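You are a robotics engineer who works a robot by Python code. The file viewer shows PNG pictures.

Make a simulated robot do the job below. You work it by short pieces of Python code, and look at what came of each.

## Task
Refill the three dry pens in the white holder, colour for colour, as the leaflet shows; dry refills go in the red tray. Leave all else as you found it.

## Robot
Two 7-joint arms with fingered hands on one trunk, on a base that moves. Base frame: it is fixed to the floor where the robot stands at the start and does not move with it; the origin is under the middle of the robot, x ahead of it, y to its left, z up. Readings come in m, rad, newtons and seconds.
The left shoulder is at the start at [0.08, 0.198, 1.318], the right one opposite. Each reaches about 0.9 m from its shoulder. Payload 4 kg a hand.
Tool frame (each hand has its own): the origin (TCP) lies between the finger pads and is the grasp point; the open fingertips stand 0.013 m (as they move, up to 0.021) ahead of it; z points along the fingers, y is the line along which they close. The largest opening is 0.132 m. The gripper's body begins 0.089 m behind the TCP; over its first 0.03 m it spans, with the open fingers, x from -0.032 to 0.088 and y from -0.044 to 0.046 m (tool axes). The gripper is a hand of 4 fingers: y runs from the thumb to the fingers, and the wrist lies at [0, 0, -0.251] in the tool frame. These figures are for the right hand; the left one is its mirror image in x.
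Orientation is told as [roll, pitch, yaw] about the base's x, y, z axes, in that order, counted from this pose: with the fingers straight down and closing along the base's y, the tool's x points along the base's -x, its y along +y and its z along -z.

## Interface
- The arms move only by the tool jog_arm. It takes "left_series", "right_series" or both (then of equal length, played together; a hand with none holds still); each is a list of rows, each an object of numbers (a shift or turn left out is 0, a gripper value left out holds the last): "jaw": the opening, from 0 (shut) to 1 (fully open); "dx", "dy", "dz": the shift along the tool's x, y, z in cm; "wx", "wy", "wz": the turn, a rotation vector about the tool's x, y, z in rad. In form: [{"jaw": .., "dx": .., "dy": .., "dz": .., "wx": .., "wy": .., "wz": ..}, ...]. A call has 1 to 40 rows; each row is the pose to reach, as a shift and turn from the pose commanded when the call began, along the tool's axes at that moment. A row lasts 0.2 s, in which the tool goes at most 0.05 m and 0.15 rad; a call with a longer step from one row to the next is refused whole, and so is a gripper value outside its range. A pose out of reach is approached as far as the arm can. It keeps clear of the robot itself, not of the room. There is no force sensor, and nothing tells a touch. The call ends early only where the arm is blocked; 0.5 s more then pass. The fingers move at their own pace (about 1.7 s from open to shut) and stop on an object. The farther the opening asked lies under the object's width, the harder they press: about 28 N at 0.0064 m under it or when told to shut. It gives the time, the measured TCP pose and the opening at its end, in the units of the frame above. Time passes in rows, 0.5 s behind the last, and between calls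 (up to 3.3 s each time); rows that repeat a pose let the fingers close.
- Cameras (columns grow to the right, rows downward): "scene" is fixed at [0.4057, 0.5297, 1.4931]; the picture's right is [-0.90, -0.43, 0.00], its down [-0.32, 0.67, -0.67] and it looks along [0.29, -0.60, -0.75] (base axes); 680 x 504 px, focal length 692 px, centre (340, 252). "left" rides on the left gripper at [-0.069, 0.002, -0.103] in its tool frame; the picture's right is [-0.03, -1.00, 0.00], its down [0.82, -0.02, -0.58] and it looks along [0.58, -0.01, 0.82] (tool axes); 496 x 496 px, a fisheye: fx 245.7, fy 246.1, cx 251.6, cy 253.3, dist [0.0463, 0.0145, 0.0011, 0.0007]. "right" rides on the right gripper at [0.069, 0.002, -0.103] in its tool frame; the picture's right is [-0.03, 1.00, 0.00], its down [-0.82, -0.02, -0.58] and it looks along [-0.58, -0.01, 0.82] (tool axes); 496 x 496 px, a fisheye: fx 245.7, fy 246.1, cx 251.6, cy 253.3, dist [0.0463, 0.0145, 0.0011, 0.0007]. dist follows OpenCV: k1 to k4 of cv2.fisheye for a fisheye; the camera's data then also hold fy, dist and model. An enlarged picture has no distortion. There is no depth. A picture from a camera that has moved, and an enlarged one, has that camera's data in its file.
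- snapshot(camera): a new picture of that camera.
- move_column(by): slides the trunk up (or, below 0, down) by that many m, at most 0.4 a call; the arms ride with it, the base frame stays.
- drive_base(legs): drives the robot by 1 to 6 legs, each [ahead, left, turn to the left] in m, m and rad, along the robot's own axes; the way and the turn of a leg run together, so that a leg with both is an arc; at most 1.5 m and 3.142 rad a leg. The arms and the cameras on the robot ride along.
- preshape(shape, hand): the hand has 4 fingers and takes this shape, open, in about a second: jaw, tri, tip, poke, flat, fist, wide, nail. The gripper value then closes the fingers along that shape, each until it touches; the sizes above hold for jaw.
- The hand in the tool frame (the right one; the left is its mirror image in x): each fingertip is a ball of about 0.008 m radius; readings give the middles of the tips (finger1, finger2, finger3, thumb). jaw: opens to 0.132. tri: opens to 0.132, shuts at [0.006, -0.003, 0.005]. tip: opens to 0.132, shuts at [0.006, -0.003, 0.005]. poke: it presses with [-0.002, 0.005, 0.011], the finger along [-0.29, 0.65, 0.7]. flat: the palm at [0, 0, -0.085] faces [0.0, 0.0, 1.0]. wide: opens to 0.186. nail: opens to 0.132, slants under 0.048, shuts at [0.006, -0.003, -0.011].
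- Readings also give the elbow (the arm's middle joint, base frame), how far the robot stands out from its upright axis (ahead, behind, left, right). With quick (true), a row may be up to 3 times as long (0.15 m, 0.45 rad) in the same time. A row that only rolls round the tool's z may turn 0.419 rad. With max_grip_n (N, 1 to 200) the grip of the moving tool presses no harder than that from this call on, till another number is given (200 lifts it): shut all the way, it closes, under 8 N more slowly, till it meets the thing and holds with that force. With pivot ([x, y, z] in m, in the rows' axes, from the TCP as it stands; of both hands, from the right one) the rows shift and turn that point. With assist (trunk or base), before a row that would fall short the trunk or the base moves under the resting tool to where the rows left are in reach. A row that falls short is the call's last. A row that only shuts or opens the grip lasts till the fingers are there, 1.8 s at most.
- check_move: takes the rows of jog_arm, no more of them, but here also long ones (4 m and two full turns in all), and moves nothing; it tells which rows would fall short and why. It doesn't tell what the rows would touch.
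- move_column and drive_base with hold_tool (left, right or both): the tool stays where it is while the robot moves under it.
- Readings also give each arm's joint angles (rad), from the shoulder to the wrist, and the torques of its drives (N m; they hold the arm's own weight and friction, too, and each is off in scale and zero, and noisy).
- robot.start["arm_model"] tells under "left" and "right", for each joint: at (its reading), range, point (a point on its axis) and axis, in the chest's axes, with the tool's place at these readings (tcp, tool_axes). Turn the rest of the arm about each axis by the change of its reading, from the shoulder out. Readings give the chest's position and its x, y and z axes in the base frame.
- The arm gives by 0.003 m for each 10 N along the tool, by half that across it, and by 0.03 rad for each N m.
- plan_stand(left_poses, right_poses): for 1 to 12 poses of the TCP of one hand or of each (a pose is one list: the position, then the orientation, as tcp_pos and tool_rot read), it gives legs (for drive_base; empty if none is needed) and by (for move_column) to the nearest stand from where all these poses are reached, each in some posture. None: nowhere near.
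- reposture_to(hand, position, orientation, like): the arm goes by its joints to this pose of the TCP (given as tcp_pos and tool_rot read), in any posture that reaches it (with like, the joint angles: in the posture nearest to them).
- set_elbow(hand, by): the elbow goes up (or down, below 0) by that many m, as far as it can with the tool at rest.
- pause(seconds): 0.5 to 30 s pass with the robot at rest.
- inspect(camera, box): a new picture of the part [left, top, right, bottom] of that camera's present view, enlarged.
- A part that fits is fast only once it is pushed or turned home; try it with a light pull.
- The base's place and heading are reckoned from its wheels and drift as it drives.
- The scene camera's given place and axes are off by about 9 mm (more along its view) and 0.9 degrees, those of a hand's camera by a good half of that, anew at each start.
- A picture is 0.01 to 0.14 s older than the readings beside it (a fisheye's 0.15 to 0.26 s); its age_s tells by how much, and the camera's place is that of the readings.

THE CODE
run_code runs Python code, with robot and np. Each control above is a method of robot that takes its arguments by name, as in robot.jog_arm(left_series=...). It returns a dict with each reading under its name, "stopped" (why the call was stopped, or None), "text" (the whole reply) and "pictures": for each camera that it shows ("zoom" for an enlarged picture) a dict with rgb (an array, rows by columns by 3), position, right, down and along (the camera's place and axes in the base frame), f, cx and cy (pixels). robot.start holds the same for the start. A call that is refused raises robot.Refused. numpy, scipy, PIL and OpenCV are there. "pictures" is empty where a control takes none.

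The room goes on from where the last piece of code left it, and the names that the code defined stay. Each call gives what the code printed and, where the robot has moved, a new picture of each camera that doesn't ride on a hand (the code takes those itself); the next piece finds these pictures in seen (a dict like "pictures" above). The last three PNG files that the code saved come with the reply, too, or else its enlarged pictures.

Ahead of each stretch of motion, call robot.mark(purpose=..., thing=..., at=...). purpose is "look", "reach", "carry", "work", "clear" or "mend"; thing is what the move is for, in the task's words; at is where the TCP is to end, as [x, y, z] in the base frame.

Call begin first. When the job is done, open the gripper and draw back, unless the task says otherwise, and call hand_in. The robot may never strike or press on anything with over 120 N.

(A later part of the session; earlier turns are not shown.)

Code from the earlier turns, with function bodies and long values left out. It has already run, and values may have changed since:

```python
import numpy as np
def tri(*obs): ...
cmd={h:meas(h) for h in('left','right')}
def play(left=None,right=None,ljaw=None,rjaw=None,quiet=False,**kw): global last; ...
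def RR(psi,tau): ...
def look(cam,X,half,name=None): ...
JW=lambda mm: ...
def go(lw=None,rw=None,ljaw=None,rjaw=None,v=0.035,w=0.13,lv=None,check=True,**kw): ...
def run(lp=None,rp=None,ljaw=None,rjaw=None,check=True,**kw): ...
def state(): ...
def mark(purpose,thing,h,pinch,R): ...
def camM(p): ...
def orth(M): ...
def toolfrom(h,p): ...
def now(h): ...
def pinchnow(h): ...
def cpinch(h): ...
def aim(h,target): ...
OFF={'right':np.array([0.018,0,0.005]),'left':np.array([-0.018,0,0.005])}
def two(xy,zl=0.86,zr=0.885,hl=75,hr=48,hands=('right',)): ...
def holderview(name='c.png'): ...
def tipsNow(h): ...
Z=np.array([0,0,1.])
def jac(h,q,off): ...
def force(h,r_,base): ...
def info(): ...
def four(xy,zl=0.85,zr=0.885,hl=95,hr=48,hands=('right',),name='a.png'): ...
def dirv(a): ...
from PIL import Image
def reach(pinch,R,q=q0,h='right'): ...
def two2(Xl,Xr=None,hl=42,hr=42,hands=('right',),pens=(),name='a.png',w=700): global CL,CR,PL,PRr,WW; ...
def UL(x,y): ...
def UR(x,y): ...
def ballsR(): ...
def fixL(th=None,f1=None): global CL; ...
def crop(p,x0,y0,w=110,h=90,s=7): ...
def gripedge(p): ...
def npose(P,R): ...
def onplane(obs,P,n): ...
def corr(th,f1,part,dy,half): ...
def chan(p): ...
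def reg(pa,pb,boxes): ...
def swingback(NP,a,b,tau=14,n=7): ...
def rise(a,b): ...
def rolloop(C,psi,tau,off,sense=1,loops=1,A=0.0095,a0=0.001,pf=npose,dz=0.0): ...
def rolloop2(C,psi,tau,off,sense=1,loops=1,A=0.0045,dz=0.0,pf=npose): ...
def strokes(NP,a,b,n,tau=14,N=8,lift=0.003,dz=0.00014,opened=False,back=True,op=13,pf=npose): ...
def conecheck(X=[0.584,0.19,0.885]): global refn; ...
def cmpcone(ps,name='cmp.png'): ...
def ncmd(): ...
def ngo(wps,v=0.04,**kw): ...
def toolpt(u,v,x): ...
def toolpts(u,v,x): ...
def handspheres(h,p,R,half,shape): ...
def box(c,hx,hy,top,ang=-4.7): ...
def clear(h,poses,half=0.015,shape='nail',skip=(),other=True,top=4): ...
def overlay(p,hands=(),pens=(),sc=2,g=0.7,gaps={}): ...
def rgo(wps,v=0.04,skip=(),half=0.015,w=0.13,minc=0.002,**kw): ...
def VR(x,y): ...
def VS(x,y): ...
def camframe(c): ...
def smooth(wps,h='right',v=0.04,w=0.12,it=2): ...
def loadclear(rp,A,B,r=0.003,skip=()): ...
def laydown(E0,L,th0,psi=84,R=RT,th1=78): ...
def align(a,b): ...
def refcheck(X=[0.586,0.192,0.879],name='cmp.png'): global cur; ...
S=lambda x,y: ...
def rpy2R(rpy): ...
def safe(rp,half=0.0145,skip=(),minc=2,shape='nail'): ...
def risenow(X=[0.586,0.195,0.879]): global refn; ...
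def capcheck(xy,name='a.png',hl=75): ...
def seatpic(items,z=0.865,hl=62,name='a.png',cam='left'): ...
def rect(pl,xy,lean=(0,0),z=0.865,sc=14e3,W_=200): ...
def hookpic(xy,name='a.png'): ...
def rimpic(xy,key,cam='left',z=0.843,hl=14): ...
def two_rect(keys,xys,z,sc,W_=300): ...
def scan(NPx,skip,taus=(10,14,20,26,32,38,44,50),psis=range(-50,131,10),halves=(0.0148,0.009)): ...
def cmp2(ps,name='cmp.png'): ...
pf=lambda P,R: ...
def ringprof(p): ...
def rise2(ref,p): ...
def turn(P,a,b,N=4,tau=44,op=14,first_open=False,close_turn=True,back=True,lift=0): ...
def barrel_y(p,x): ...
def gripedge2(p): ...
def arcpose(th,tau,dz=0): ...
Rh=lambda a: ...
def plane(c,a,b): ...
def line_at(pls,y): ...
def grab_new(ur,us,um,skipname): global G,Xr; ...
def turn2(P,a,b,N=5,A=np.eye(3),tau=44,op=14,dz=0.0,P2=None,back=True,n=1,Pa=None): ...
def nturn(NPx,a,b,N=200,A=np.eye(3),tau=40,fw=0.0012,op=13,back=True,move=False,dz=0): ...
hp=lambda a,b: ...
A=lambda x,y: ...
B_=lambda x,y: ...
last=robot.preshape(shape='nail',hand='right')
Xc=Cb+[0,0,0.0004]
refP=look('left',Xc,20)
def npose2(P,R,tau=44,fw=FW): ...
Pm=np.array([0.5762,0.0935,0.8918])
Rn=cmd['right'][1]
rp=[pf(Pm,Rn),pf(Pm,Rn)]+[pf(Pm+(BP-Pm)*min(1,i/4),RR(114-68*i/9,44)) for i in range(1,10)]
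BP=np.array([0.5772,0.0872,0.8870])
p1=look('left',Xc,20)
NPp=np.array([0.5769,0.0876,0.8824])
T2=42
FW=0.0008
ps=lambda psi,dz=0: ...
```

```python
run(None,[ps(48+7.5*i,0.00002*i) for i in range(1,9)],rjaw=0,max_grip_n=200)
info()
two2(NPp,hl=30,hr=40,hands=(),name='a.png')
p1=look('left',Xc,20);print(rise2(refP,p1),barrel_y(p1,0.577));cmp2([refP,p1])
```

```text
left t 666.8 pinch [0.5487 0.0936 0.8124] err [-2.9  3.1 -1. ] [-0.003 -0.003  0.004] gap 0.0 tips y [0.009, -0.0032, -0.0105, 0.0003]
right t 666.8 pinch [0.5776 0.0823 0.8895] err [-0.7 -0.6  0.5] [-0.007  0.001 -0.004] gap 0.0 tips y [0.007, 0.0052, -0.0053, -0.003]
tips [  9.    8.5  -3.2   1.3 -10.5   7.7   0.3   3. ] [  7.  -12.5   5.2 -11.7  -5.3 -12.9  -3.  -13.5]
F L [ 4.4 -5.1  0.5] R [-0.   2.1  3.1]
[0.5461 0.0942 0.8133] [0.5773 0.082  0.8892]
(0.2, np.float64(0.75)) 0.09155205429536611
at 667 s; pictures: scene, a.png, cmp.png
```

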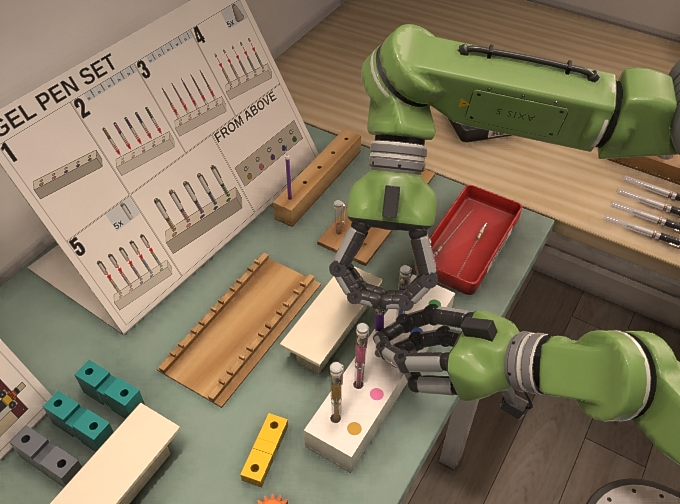

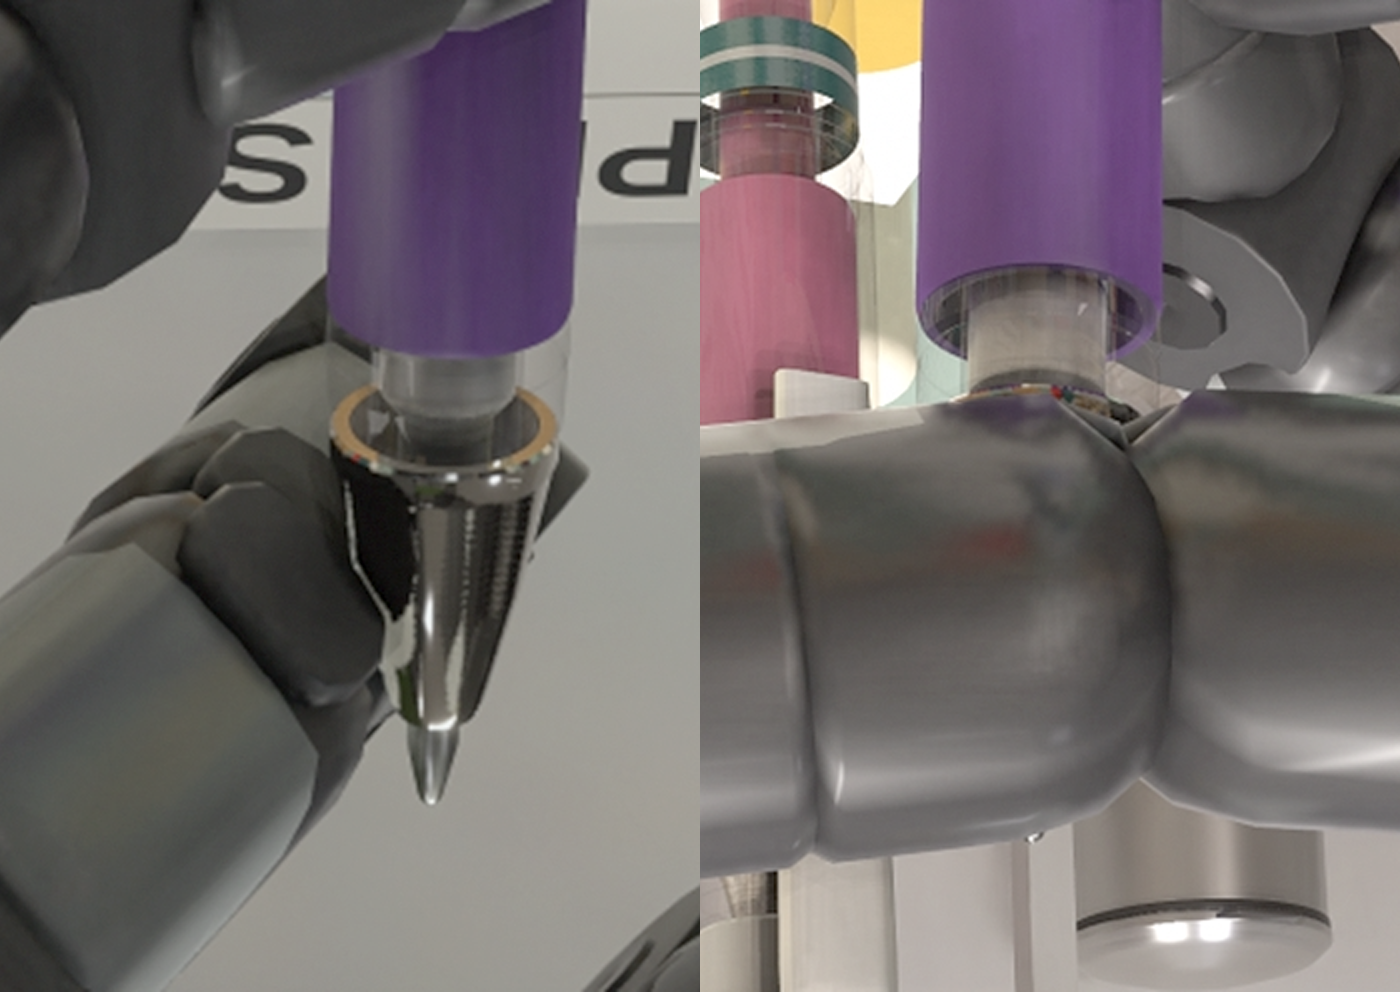

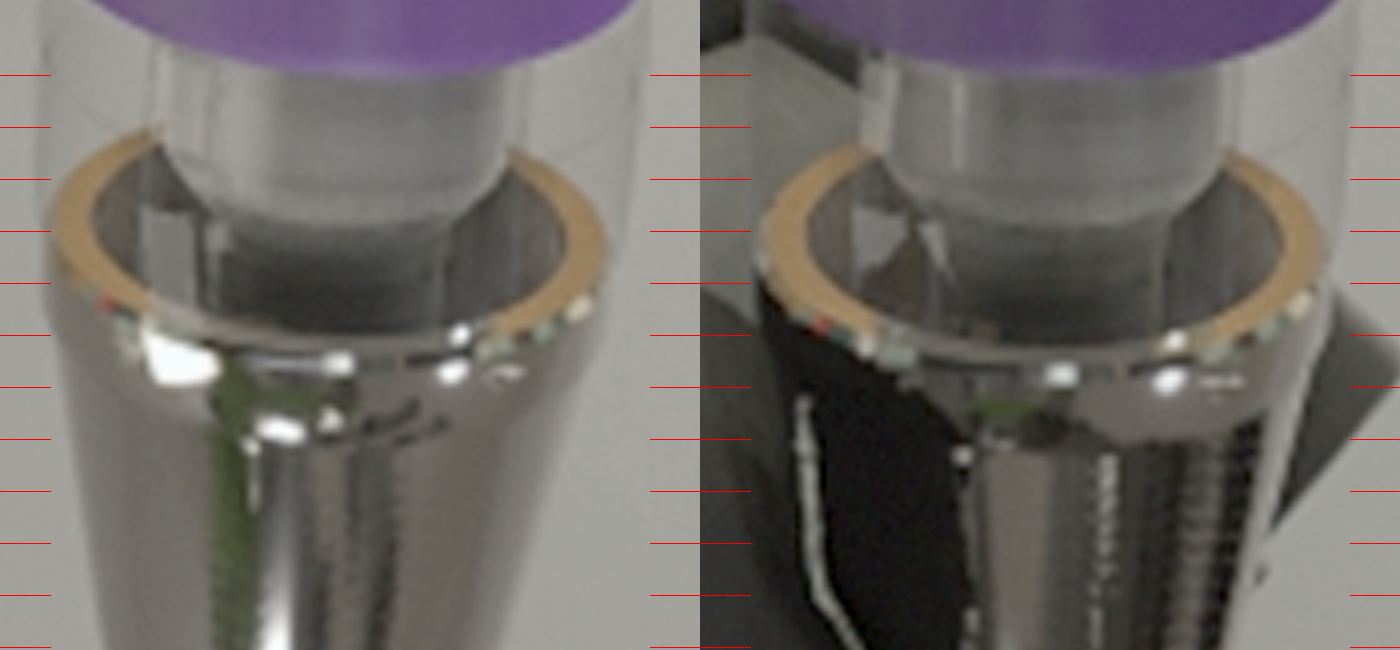

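```python
run(None,[cmd['right']],rjaw=JW(15),check=False)
p1=look('left',Xc,20);y=barrel_y(p1,0.577);print(rise2(refP,p1),y)
BP=np.array([0.5775,y-0.0004,0.8871]);P0_=cpinch('right')
rp=[pf(P0_+(BP-P0_)*min(1,i/6),RR(108-62*i/8,42+2*min(1,i/3))) for i in range(1,9)]
safe(rp,half=0.0148,skip=('purple',),minc=1)
run(None,rp,rjaw=JW(14))
two2(BP-Z*0.003,hl=30,hr=40,hands=('right',),name='a.png');info()
p1=look('left',Xc,20);print(rise2(refP,p1),barrel_y(p1,0.577),BP)
```

```text
left t 668.1 pinch [0.5484 0.0908 0.8134] err [-3.2  0.3 -0.1] [-0.002 -0.002  0.005] gap 0.0 tips y [0.0085, -0.0013, -0.0105, -0.0009]
right t 668.1 pinch [0.5789 0.0844 0.8894] err [0.6 1.5 0.5] [-0.004 -0.001 -0.004] gap 0.0144 tips y [0.0147, 0.0146, -0.0154, -0.0162]
(0.17, np.float64(0.85)) 0.08905729464385993
8 rows; pink 4(idleF0,row 7); pink clip 6(idleF0,row 7); green 12(cam,row 3); green clip 12(cam,row 3)
left t 670.2 pinch [0.5482 0.0907 0.8135] err [-3.4  0.2 -0. ] [-0.002 -0.002  0.005] gap 0.0 tips y [0.0085, -0.0013, -0.0105, -0.0021]
right t 670.2 pinch [0.5782 0.0891 0.8869] err [ 0.7  0.4 -0.3] [0.001 0.005 0.002] gap 0.0147 tips y [0.0147, 0.0146, -0.0154, -0.0145]
tips [  8.5   6.4  -1.3   1.2 -10.5   7.7  -2.1   3. ] [ 14.7 -10.6  14.6 -11.  -15.4 -11.9 -14.5 -11.5]
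F L [ 4.6 -1.1  1.1] R [-0.8 -0.7  0.8]
[0.5478 0.0924 0.8141] [0.5778 0.0876 0.8869]
(0.2, np.float64(0.82)) 0.0885869331266375 [0.5775 0.0887 0.8871]
at 670 s; pictures: scene, a.png
```

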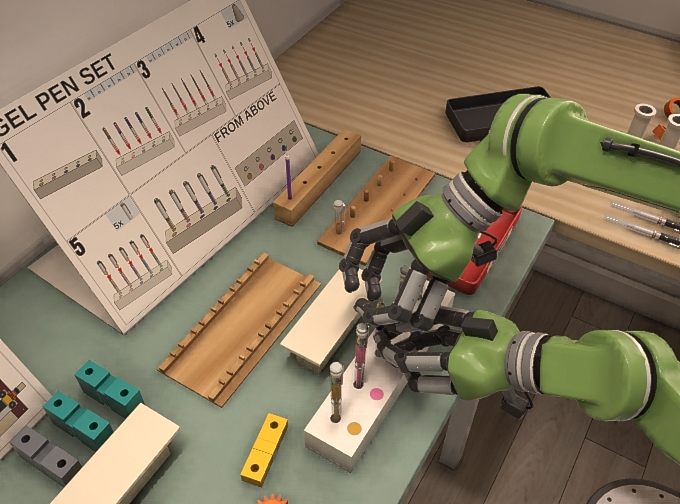

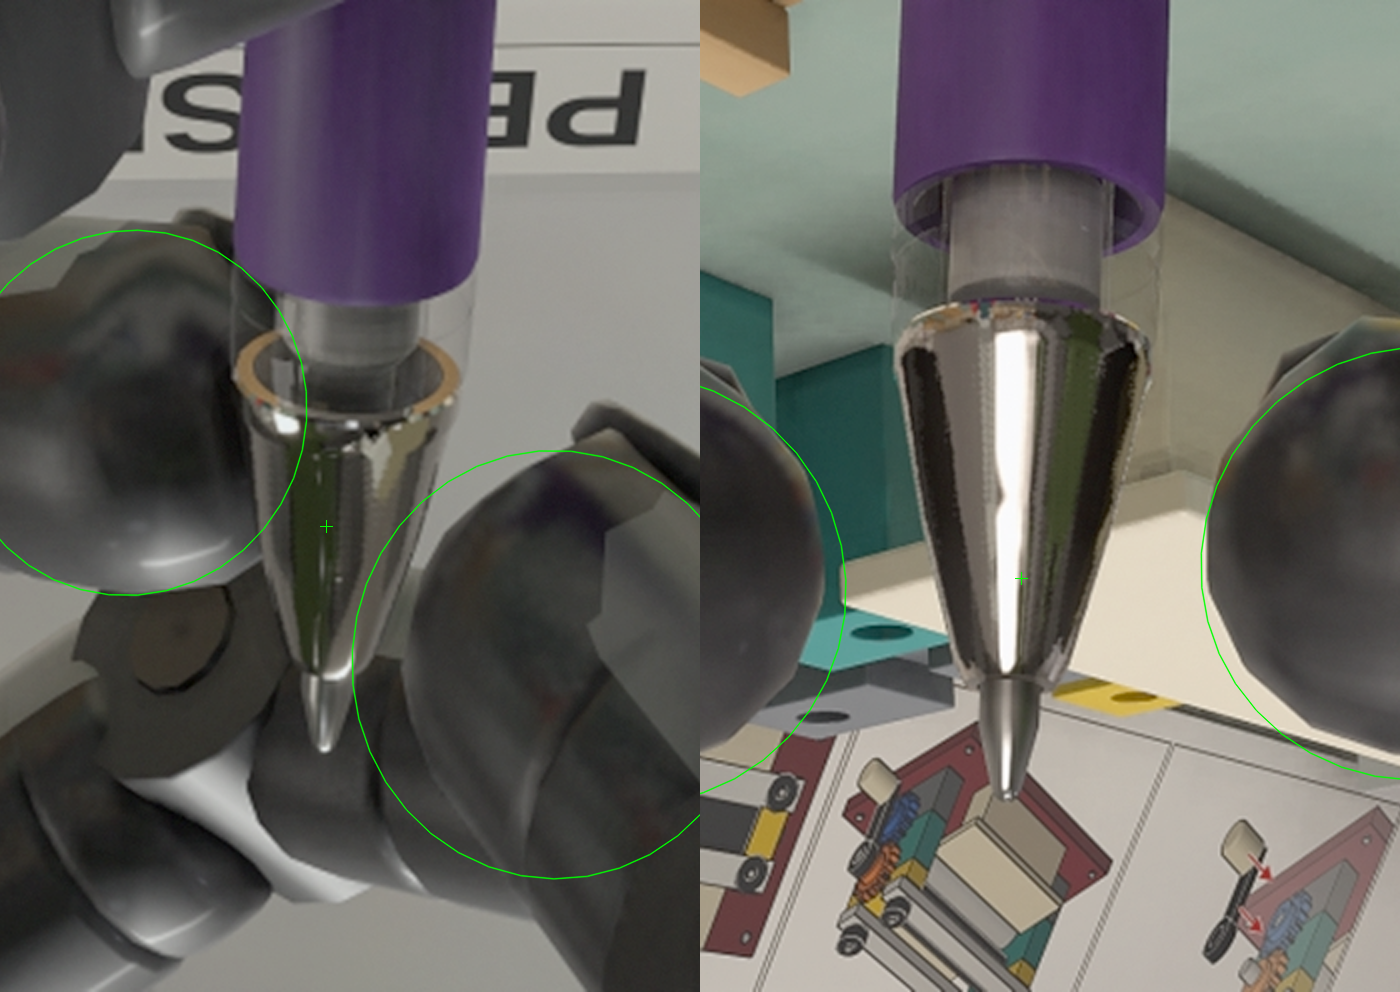

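```python
mark('work','purple pen cone: unscrew','right',BP,RR(118,44))
r0=0.2
for k in range(4):
    y=barrel_y(p1,0.577)
    BP=np.array([0.5772,y-0.0004,0.8869+r0/1000]);Xc=np.array([0.577,y,0.8785])
    turn2(BP,46,118,N=5,dz=0.00015);p1=look('left',Xc,20);r=rise2(refP,p1);print(r,last['time'],BP,barrel_y(p1,0.577))
    if r[0]<r0+0.07 or r[1]<0.5: break
    r0=r[0]
cmp2([refP,p1]);two2(BP-Z*0.003,hl=30,hr=40,hands=('right',),name='a.png');info()
```

```text
(0.29, np.float64(0.87)) 675.9 [0.5772 0.0882 0.8871] 0.08819689734149197
(0.44, np.float64(0.88)) 682.0 [0.5772 0.0878 0.8872] 0.08817120838885825
(0.56, np.float64(0.86)) 687.7 [0.5772 0.0878 0.8873] 0.0880703750892566
(0.71, np.float64(0.85)) 693.6 [0.5772 0.0877 0.8875] 0.08807965323474753
tips [  7.    7.5  -1.9   1.4 -10.5   7.7  -3.1   4. ] [ 14.7 -10.6  14.6 -11.  -14.1 -11.3 -15.2 -10.8]
F L [ 2.1 -1.7  2.5] R [-1.1 -0.6  0.5]
[0.548  0.0928 0.814 ] [0.5782 0.0885 0.8887]
at 694 s; pictures: scene, cmp.png, a.png
```

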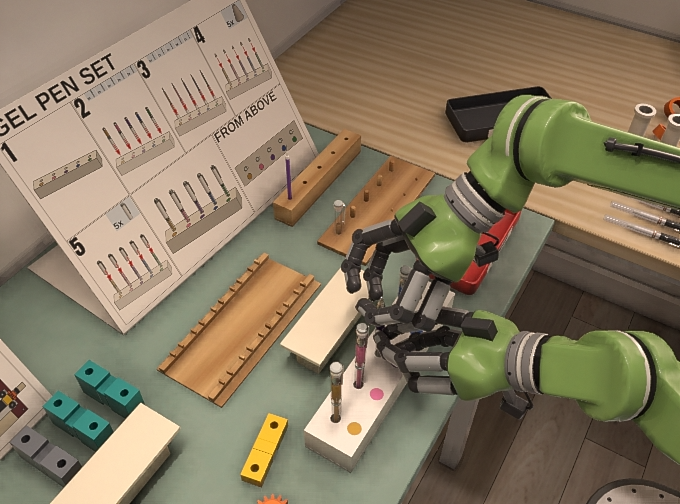

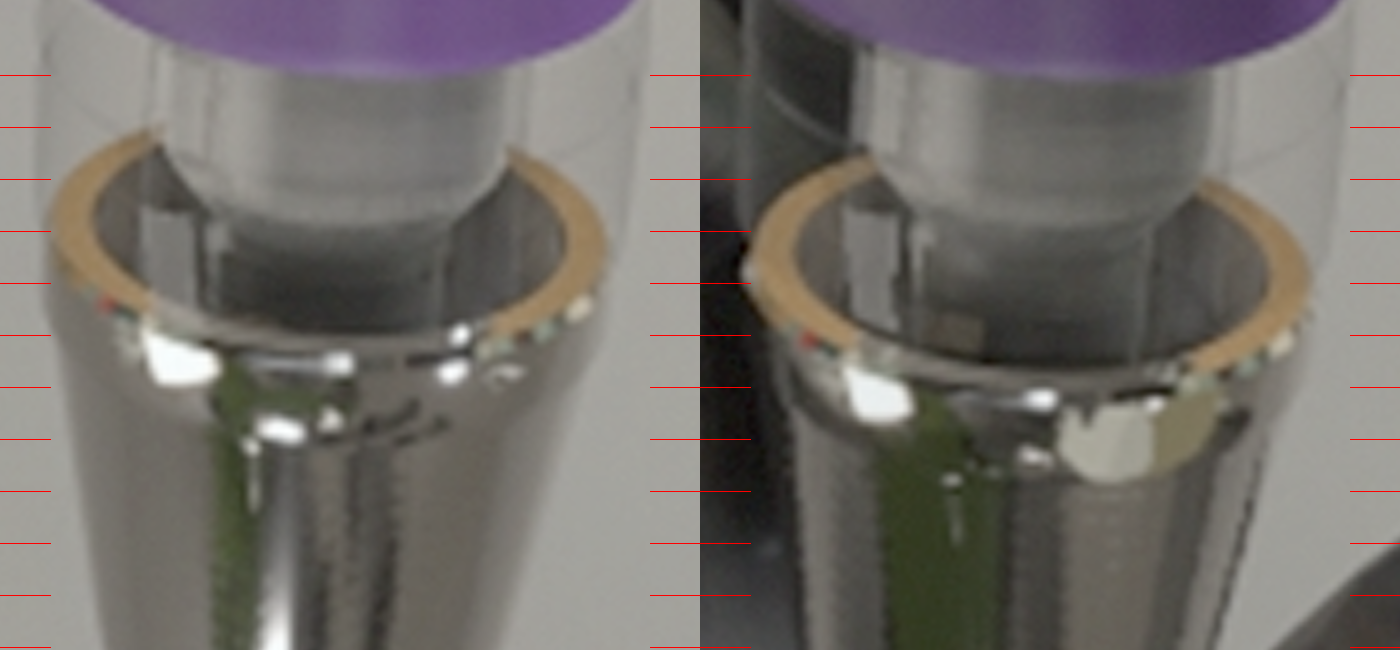

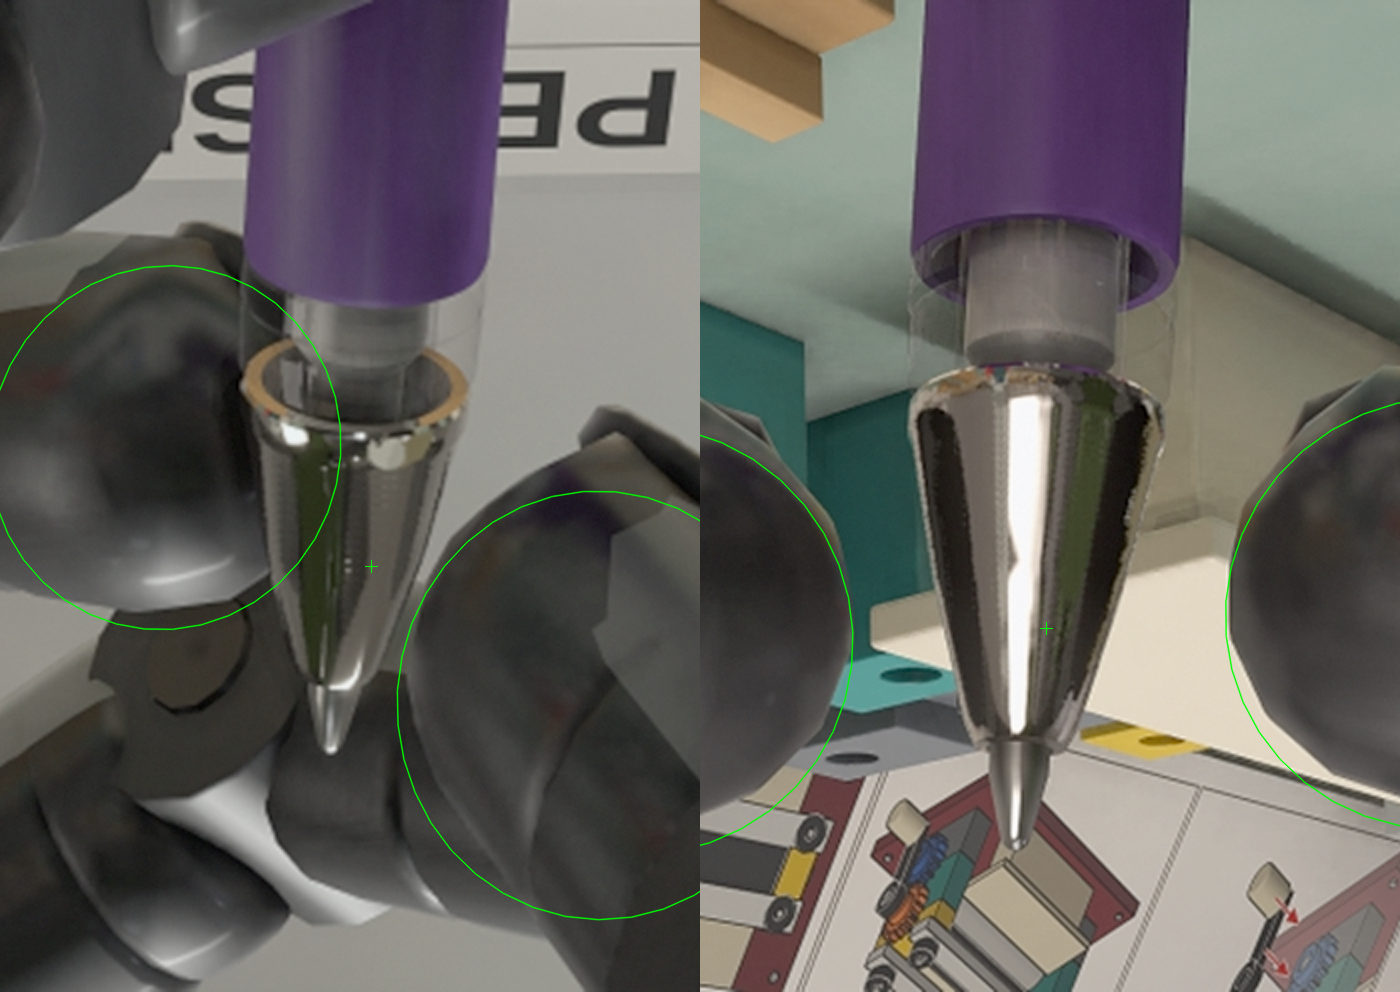

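```python
for k in range(9):
    y=barrel_y(p1,0.577)
    BP=np.array([0.5772,y-0.0005,0.8867+r0/1000]);Xc=np.array([0.577,y,0.8785])
    turn2(BP,46,118,N=5,dz=0.00015);p1=look('left',Xc,20);r=rise2(refP,p1);print(r,last['time'],BP,barrel_y(p1,0.577))
    ok=r[0]>=r0+0.06 and r[1]>=0.5
    r0=r[0]
    if not ok or r0>1.68: break
cmp2([refP,p1]);two2(BP-Z*0.003,hl=30,hr=40,hands=('right',),name='a.png');info()
```

```text
(0.83, np.float64(0.86)) 699.3 [0.5772 0.0876 0.8874] 0.08808619032554073
(0.98, np.float64(0.9)) 705.0 [0.5772 0.0876 0.8875] 0.08804356243505754
(1.1, np.float64(0.89)) 711.3 [0.5772 0.0875 0.8877] 0.08802395402842297
(1.23, np.float64(0.89)) 717.0 [0.5772 0.0875 0.8878] 0.08807947675439862
(1.45, np.float64(0.9)) 722.9 [0.5772 0.0876 0.8879] 0.0879499186977698
(1.59, np.float64(0.9)) 728.6 [0.5772 0.0874 0.8881] 0.0880689262184211
(1.74, np.float64(0.91)) 734.5 [0.5772 0.0876 0.8883] 0.08797913616403923
tips [  8.7   8.2  -3.3   0.9 -10.    6.1   3.6   1. ] [ 14.8  -9.9  15.3 -11.6 -14.3 -10.7 -14.7 -10.6]
F L [ 2.6 -2.2  1.5] R [-1.  -1.   1.2]
[0.5481 0.0928 0.8139] [0.5781 0.0855 0.8878]
at 734 s; pictures: scene, cmp.png, a.png
```

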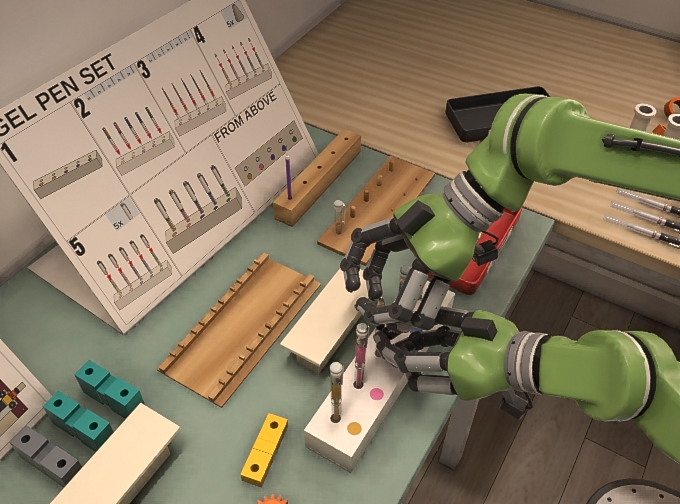

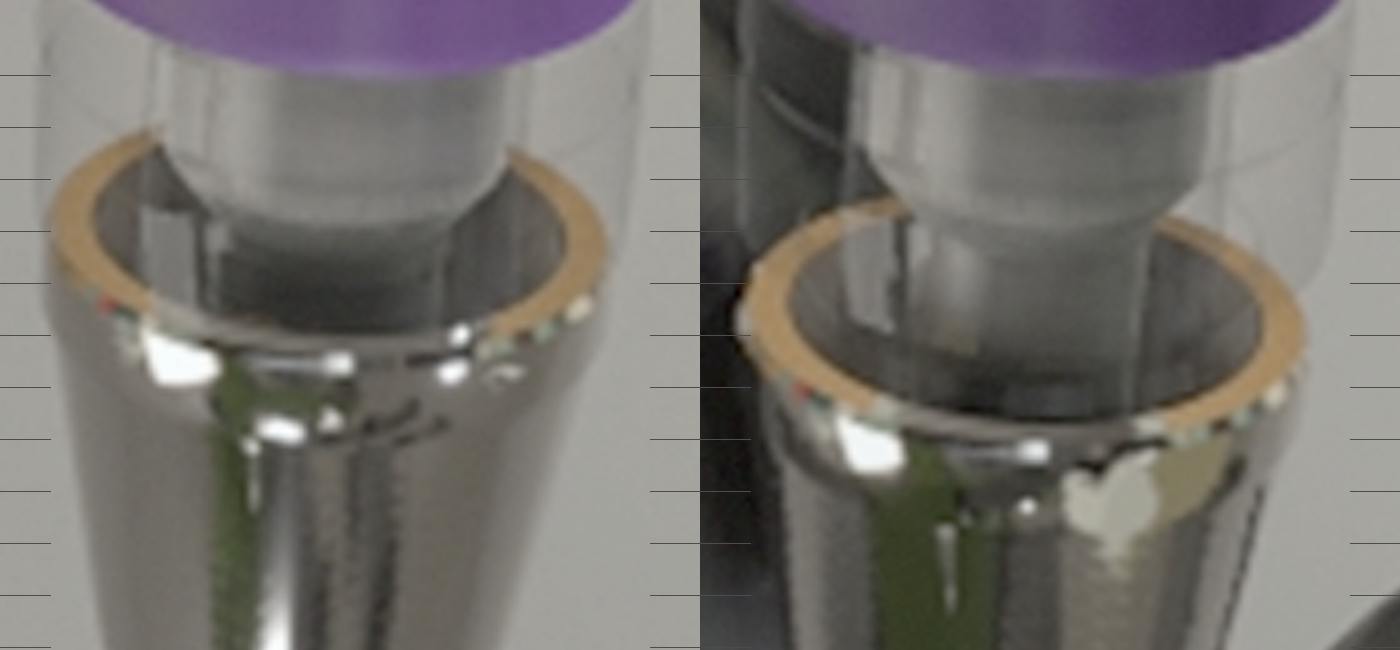

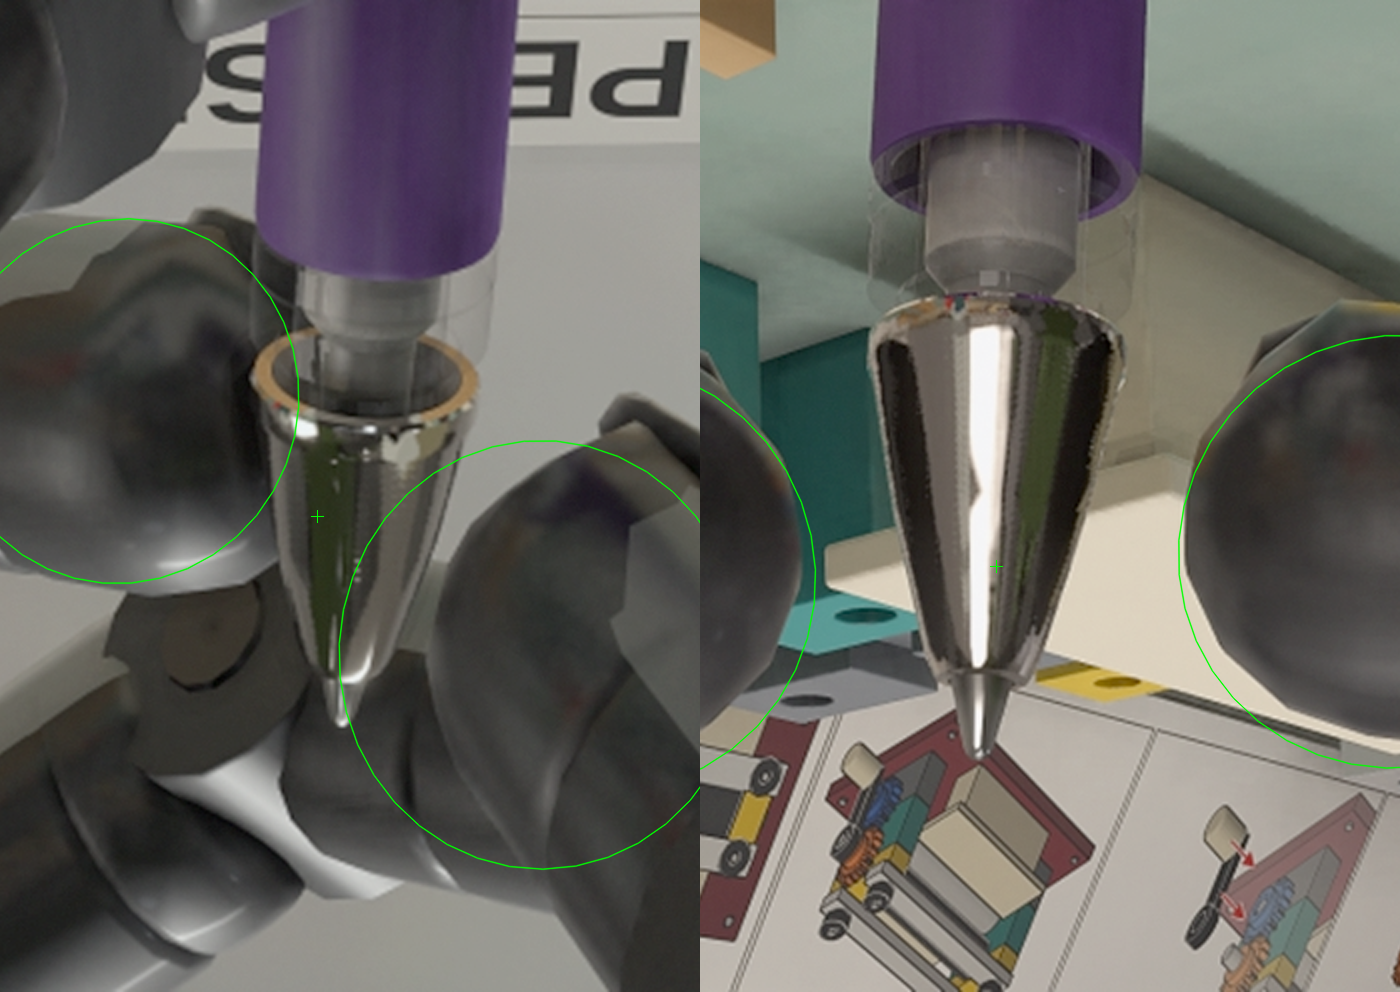

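```python
axp=np.array([0.047,-0.050,1.]);axp/=np.linalg.norm(axp)
BP=cpinch('right').copy()
lift=[0,0,0,0.0002,0.0005,0.001,0.0018,0.0028,0.004]
rp=[pf(BP,RR(46,44))]+[pf(BP+axp*lift[i-1],RR(46+8*i,44)) for i in range(1,10)]
run(None,rp,rjaw=0,max_grip_n=3.5)
two2(BP-Z*0.003,hl=36,hr=45,hands=(),name='a.png');info()
```

```text
left t 737.4 pinch [0.5486 0.0911 0.8132] err [-3.   0.6 -0.3] [-0.002 -0.002  0.001] gap 0.0 tips y [0.0087, -0.0033, -0.01, 0.0036]
right t 737.4 pinch [0.577  0.0892 0.8905] err [-0.4  1.8 -1.7] [0.007 0.006 0.002] gap 0.0009 tips y [0.0104, 0.0058, -0.0058, -0.008]
tips [  8.7   8.2  -3.3   0.9 -10.    6.1   3.6   1. ] [ 10.4  -9.9   5.8 -11.4  -5.8 -10.8  -8.  -11.3]
F L [ 7.8 -2.8 -1.9] R [-0.9 -3.4  8. ]
[0.5481 0.0929 0.8139] [0.5759 0.0897 0.8926]
at 737 s; pictures: scene, a.png
```

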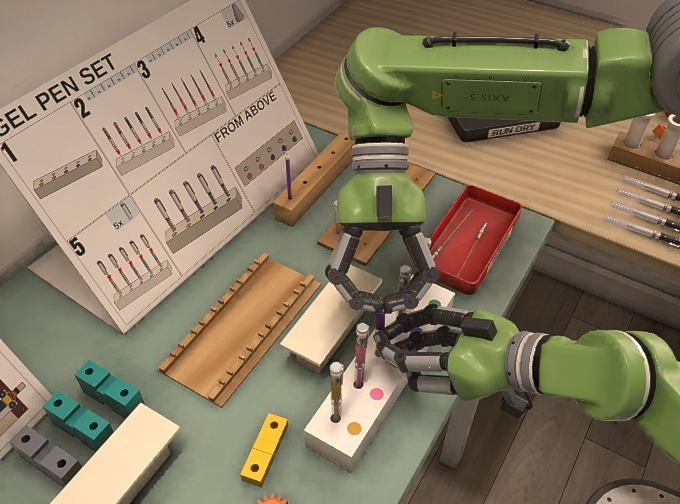

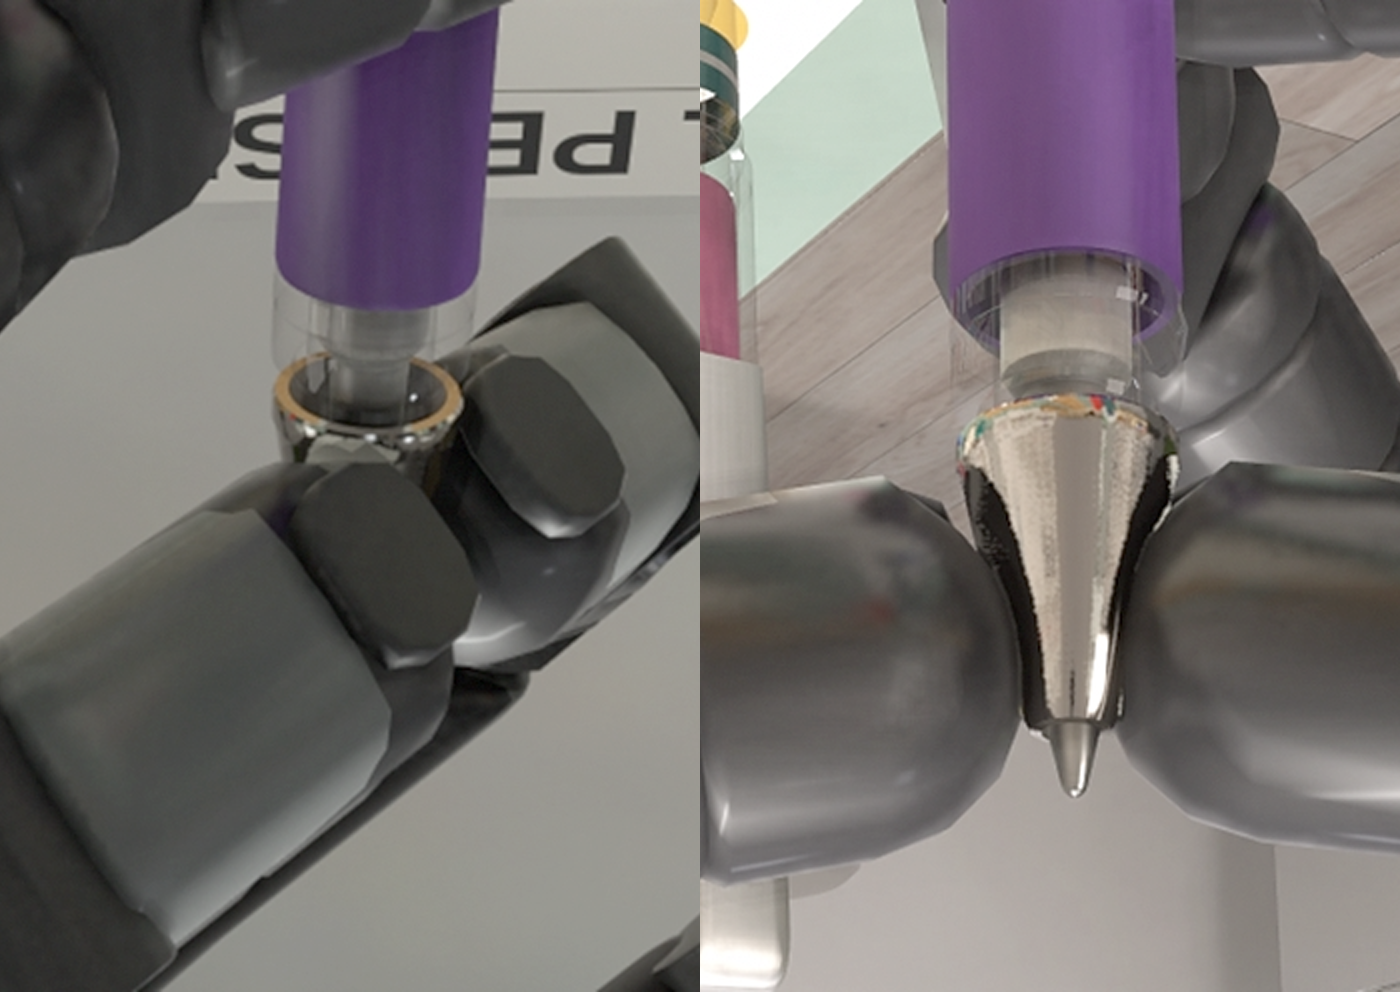

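```python
p1=look('left',Xc,20);print(rise2(refP,p1),barrel_y(p1,0.577))
P0_=cpinch('right');BP=np.array([0.5772,0.0874,0.8886])
rp=[pf(P0_-axp*0.002,RR(118,44))]*2+[pf(P0_-axp*0.002+(BP-P0_+axp*0.002)*min(1,i/4),RR(118-8*i,44)) for i in range(1,10)]
run(None,rp,rjaw=[0]+[JW(14)]*10,check=False)
p1=look('left',Xc,20);print(rise2(refP,p1),barrel_y(p1,0.577))
rp=[pf(BP,RR(46,44))]+[pf(BP+axp*lift[i-1],RR(46+8*i,44)) for i in range(1,10)]
run(None,rp,rjaw=0,max_grip_n=4)
two2(BP-Z*0.003,hl=36,hr=45,hands=(),name='a.png');info()
```

```text
(1.89, np.float64(0.88)) 0.088009175714231
left t 740.9 pinch [0.5485 0.0911 0.8132] err [-3.1  0.6 -0.3] [-0.002 -0.002  0.004] gap 0.0 tips y [0.0087, -0.0033, -0.01, 0.0034]
right t 740.9 pinch [0.5767 0.0875 0.8885] err [-0.5  0.1 -0.1] [-0.001 -0.001 -0.003] gap 0.0141 tips y [0.015, 0.0146, -0.0149, -0.015]
(1.84, np.float64(0.9)) 0.08807178202379104
left t 743.8 pinch [0.5486 0.091  0.8131] err [-3.   0.5 -0.3] [-0.002 -0.004  0.004] gap 0.0 tips y [0.0087, -0.0033, -0.01, 0.0032]
right t 743.8 pinch [0.5778 0.0876 0.8918] err [ 0.4  0.4 -0.8] [ 0.001 -0.    -0.   ] gap 0.0015 tips y [0.0086, 0.0062, -0.0059, -0.0085]
tips [  8.7   8.2  -3.3   0.9 -10.    6.1   3.2   0.5] [  8.6  -9.7   6.2 -12.3  -5.9 -11.4  -8.5 -10.6]
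F L [ 8.3 -2.8 -2.5] R [-2.5 -3.3  7.1]
[0.5481 0.0928 0.8138] [0.5777 0.0885 0.8919]
at 744 s; pictures: scene, a.png
```

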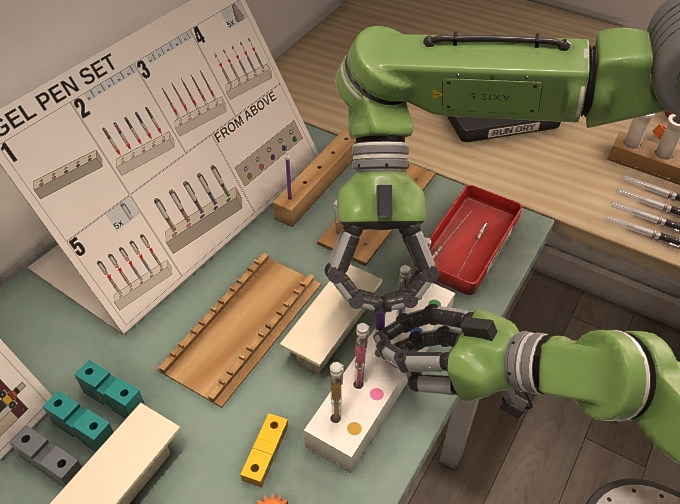

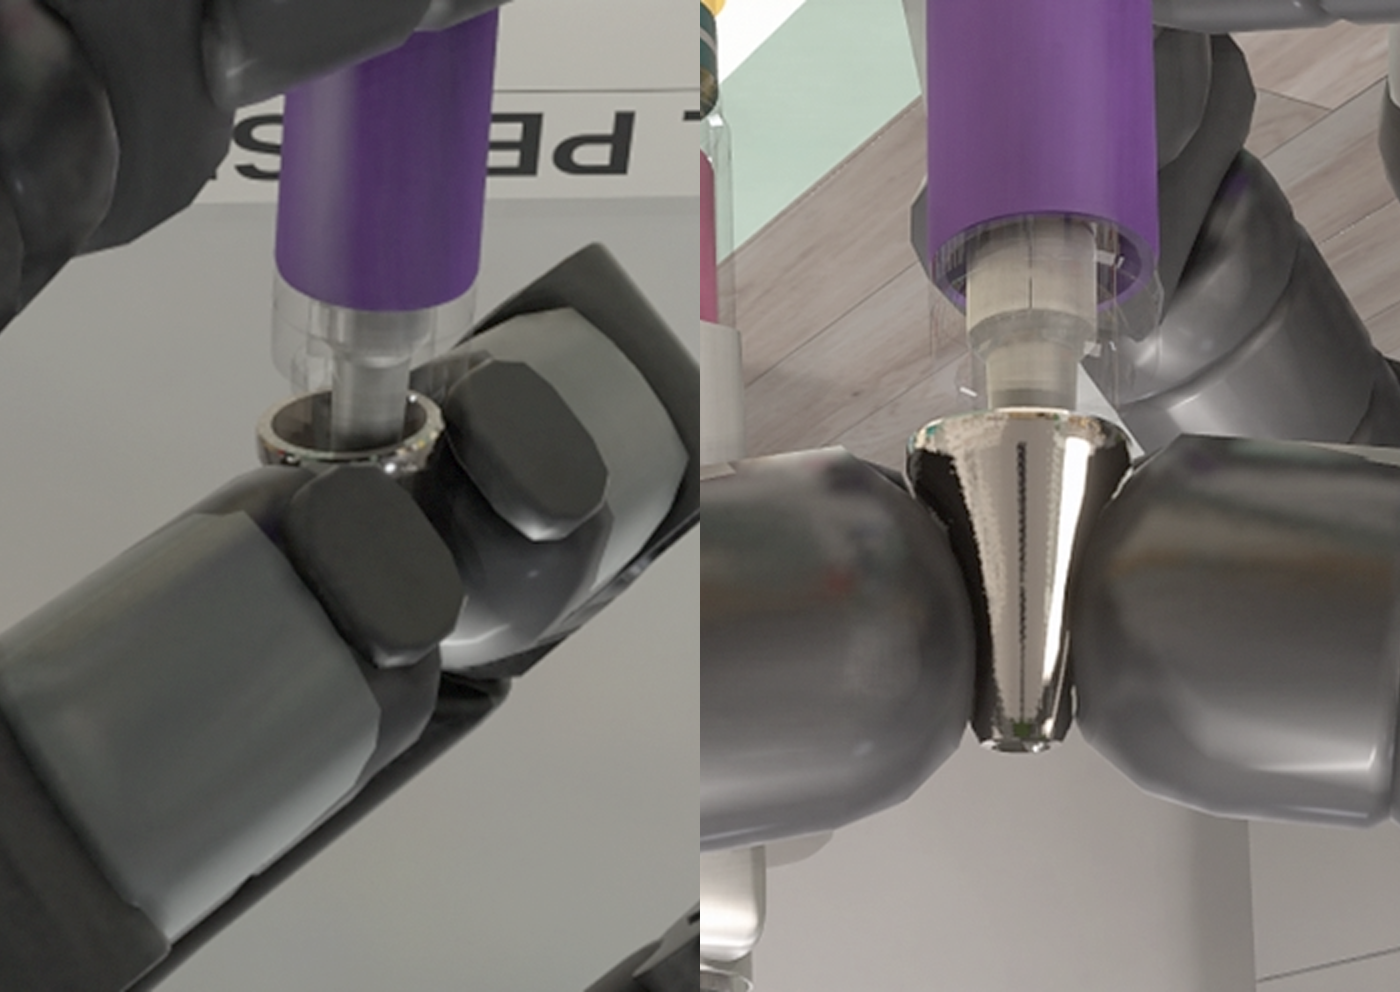

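```python
P0_=cpinch('right')
mark('carry','purple pen cone to a peg','right',[0.666,-0.166,0.778],RR(30,44))
rp=[pf(P0_+axp*z,RR(118-a,44)) for z,a in ((0.003,0),(0.008,1),(0.015,4),(0.021,11),(0.026,19),(0.029,27))]
safe(rp,half=0.009,skip=('purple',))
run(None,rp,rjaw=0,max_grip_n=2)
two2(pinchnow('right')-Z*0.016,hl=42,hr=50,hands=(),name='a.png');info()
```

```text
6 rows; blue 8(workF1,row 0); blue clip 15(workF1,row 0); pink 16(idleT0,row 0); pink clip 17(idleT0,row 0)
left t 745.5 pinch [0.5485 0.0911 0.8132] err [-3.1  0.6 -0.3] [-0.002 -0.002  0.004] gap 0.0 tips y [0.0087, -0.0033, -0.01, 0.0032]
right t 745.5 pinch [0.5792 0.0851 0.92  ] err [ 0.4 -0.6 -1.6] [-0.004  0.001  0.   ] gap 0.0013 tips y [0.0084, 0.007, -0.0071, -0.0102]
tips [  8.7   8.2  -3.3   0.9 -10.    6.1   3.2   0.5] [  8.4 -11.5   7.  -11.5  -7.1 -10.9 -10.2 -10.8]
F L [ 0.8 -2.1  2.7] R [-2.3 -2.   4.3]
[0.5481 0.0928 0.8138] [0.5787 0.0854 0.92  ]
at 745 s; pictures: scene, a.png
```

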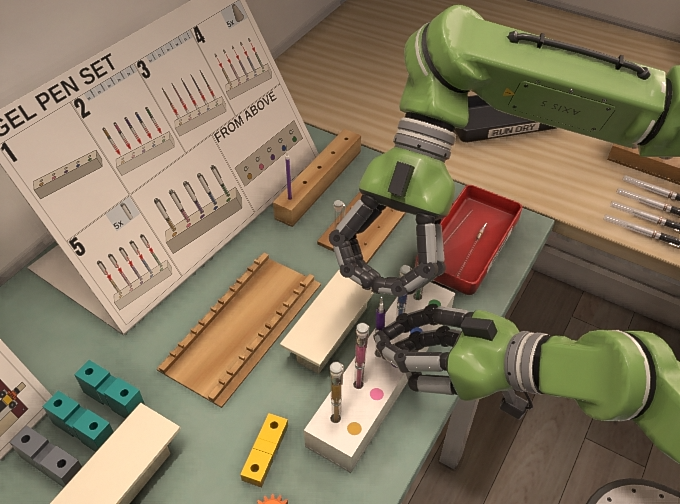

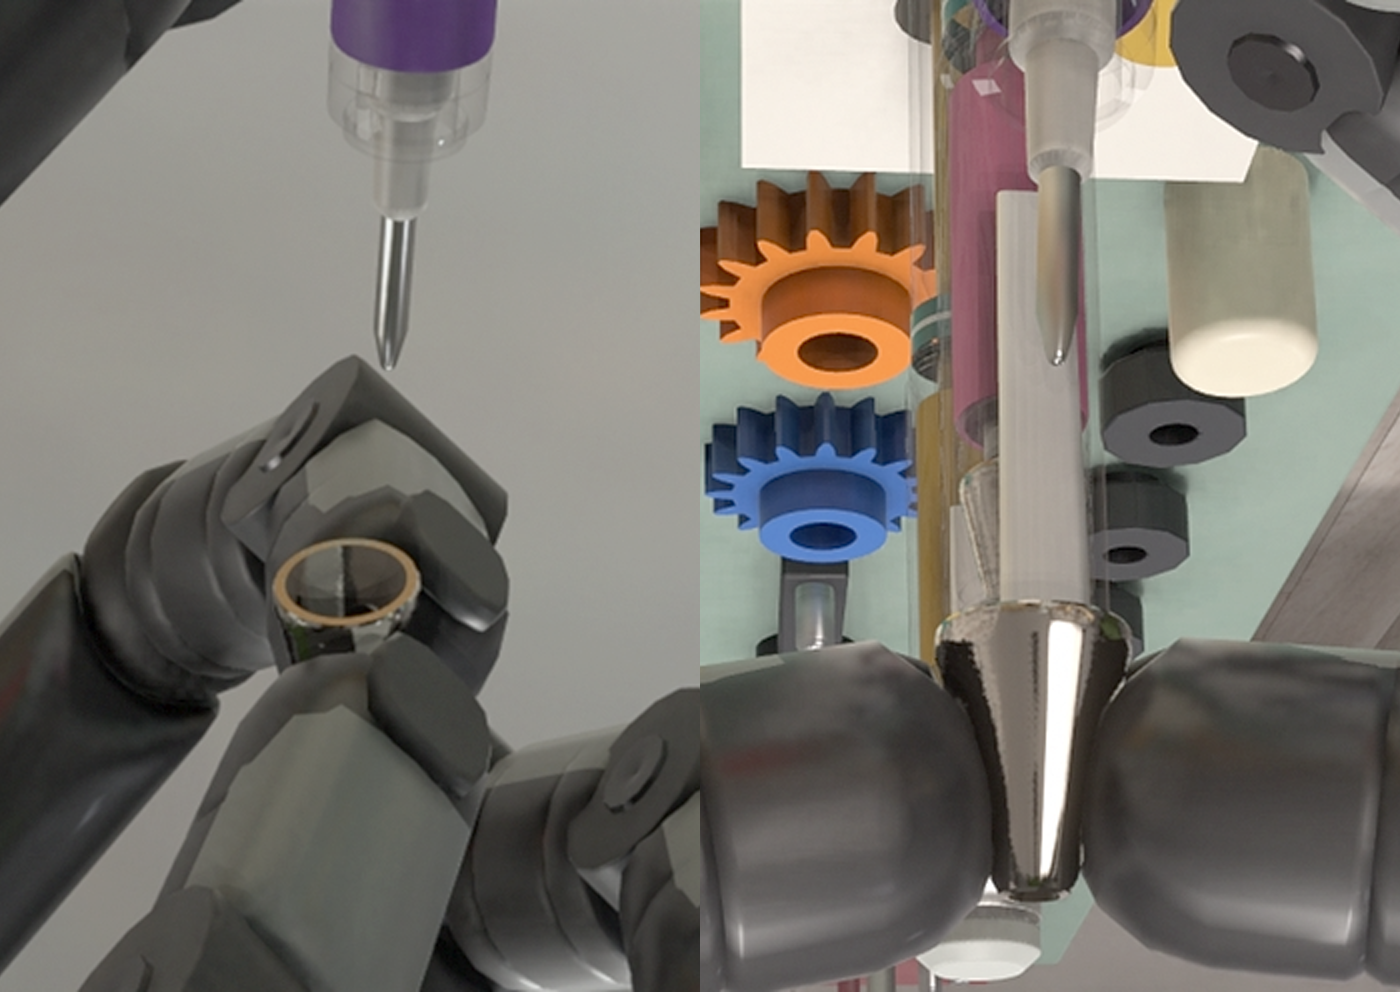

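```python
Cm,res=tri(UL(347,583),UR(1033,635));t,R=now('right');Cmt=R.T@(Cm-t);print(Cm,res,Cm-pinchnow('right'))
Tp,r2=tri(UL(389,369),UR(1058,361));Nk,r3=tri(UL(400,207),UR(1060,160));Sp,r4=tri(UL(406,125),UR(1064,75));print('tip',Tp,r2,'neck top',Nk,r3,'spigot',Sp,r4)
RC=RR(30,45);pegS=np.array([0.6658,-0.1660,0.774])
tgt=pegS+Z*0.004-RC@(Cmt-OFF['right']);print(tgt)
Pr=cpinch('right')
rp=smooth([(Pr+[0.05,-0.03,0.015],RR(70,44)),(np.array([0.65,-0.12,0.92]),RR(40,45)),(tgt+Z*0.06,RC),(tgt,RC)],v=0.035)
safe(rp,half=0.009,skip=('purple','S2'))
run(None,rp,rjaw=0)
pr=look('right',pegS+Z*0.005,40);a=overlay(pr,('right',))
p=look('scene',pegS+Z*0.005,22);b=overlay(p,('right',))
Image.fromarray(np.hstack([a[:,146:846],b[:992,330:1030]])).save('a.png')
```

```text
[0.5788 0.0841 0.9115] [0.0011, 0.0011] [ 0.0001 -0.0013 -0.0085]
tip [0.5771 0.0868 0.8957] [0.001, 0.001] neck top [0.5766 0.0872 0.8844] [0.0011, 0.0011] spigot [0.5762 0.0876 0.879 ] [0.0009, 0.0009]
[ 0.6667 -0.1654  0.7866]
14 rows; board 7(workFnail,row 13); S3 14(workT1,row 13); tray 16(cam,row 13); table 17(workFnail,row 13)
left t 749.5 pinch [0.5486 0.0909 0.8132] err [-3.   0.4 -0.3] [-0.002 -0.002  0.004] gap 0.0 tips y [0.0087, -0.0033, -0.01, 0.0032]
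right t 749.5 pinch [ 0.6655 -0.1643  0.7872] err [-1.2  1.   0.6] [ 0.     0.004 -0.001] gap 0.0013 tips y [0.0084, 0.007, -0.0071, -0.0102]
at 750 s; pictures: scene, a.png
```

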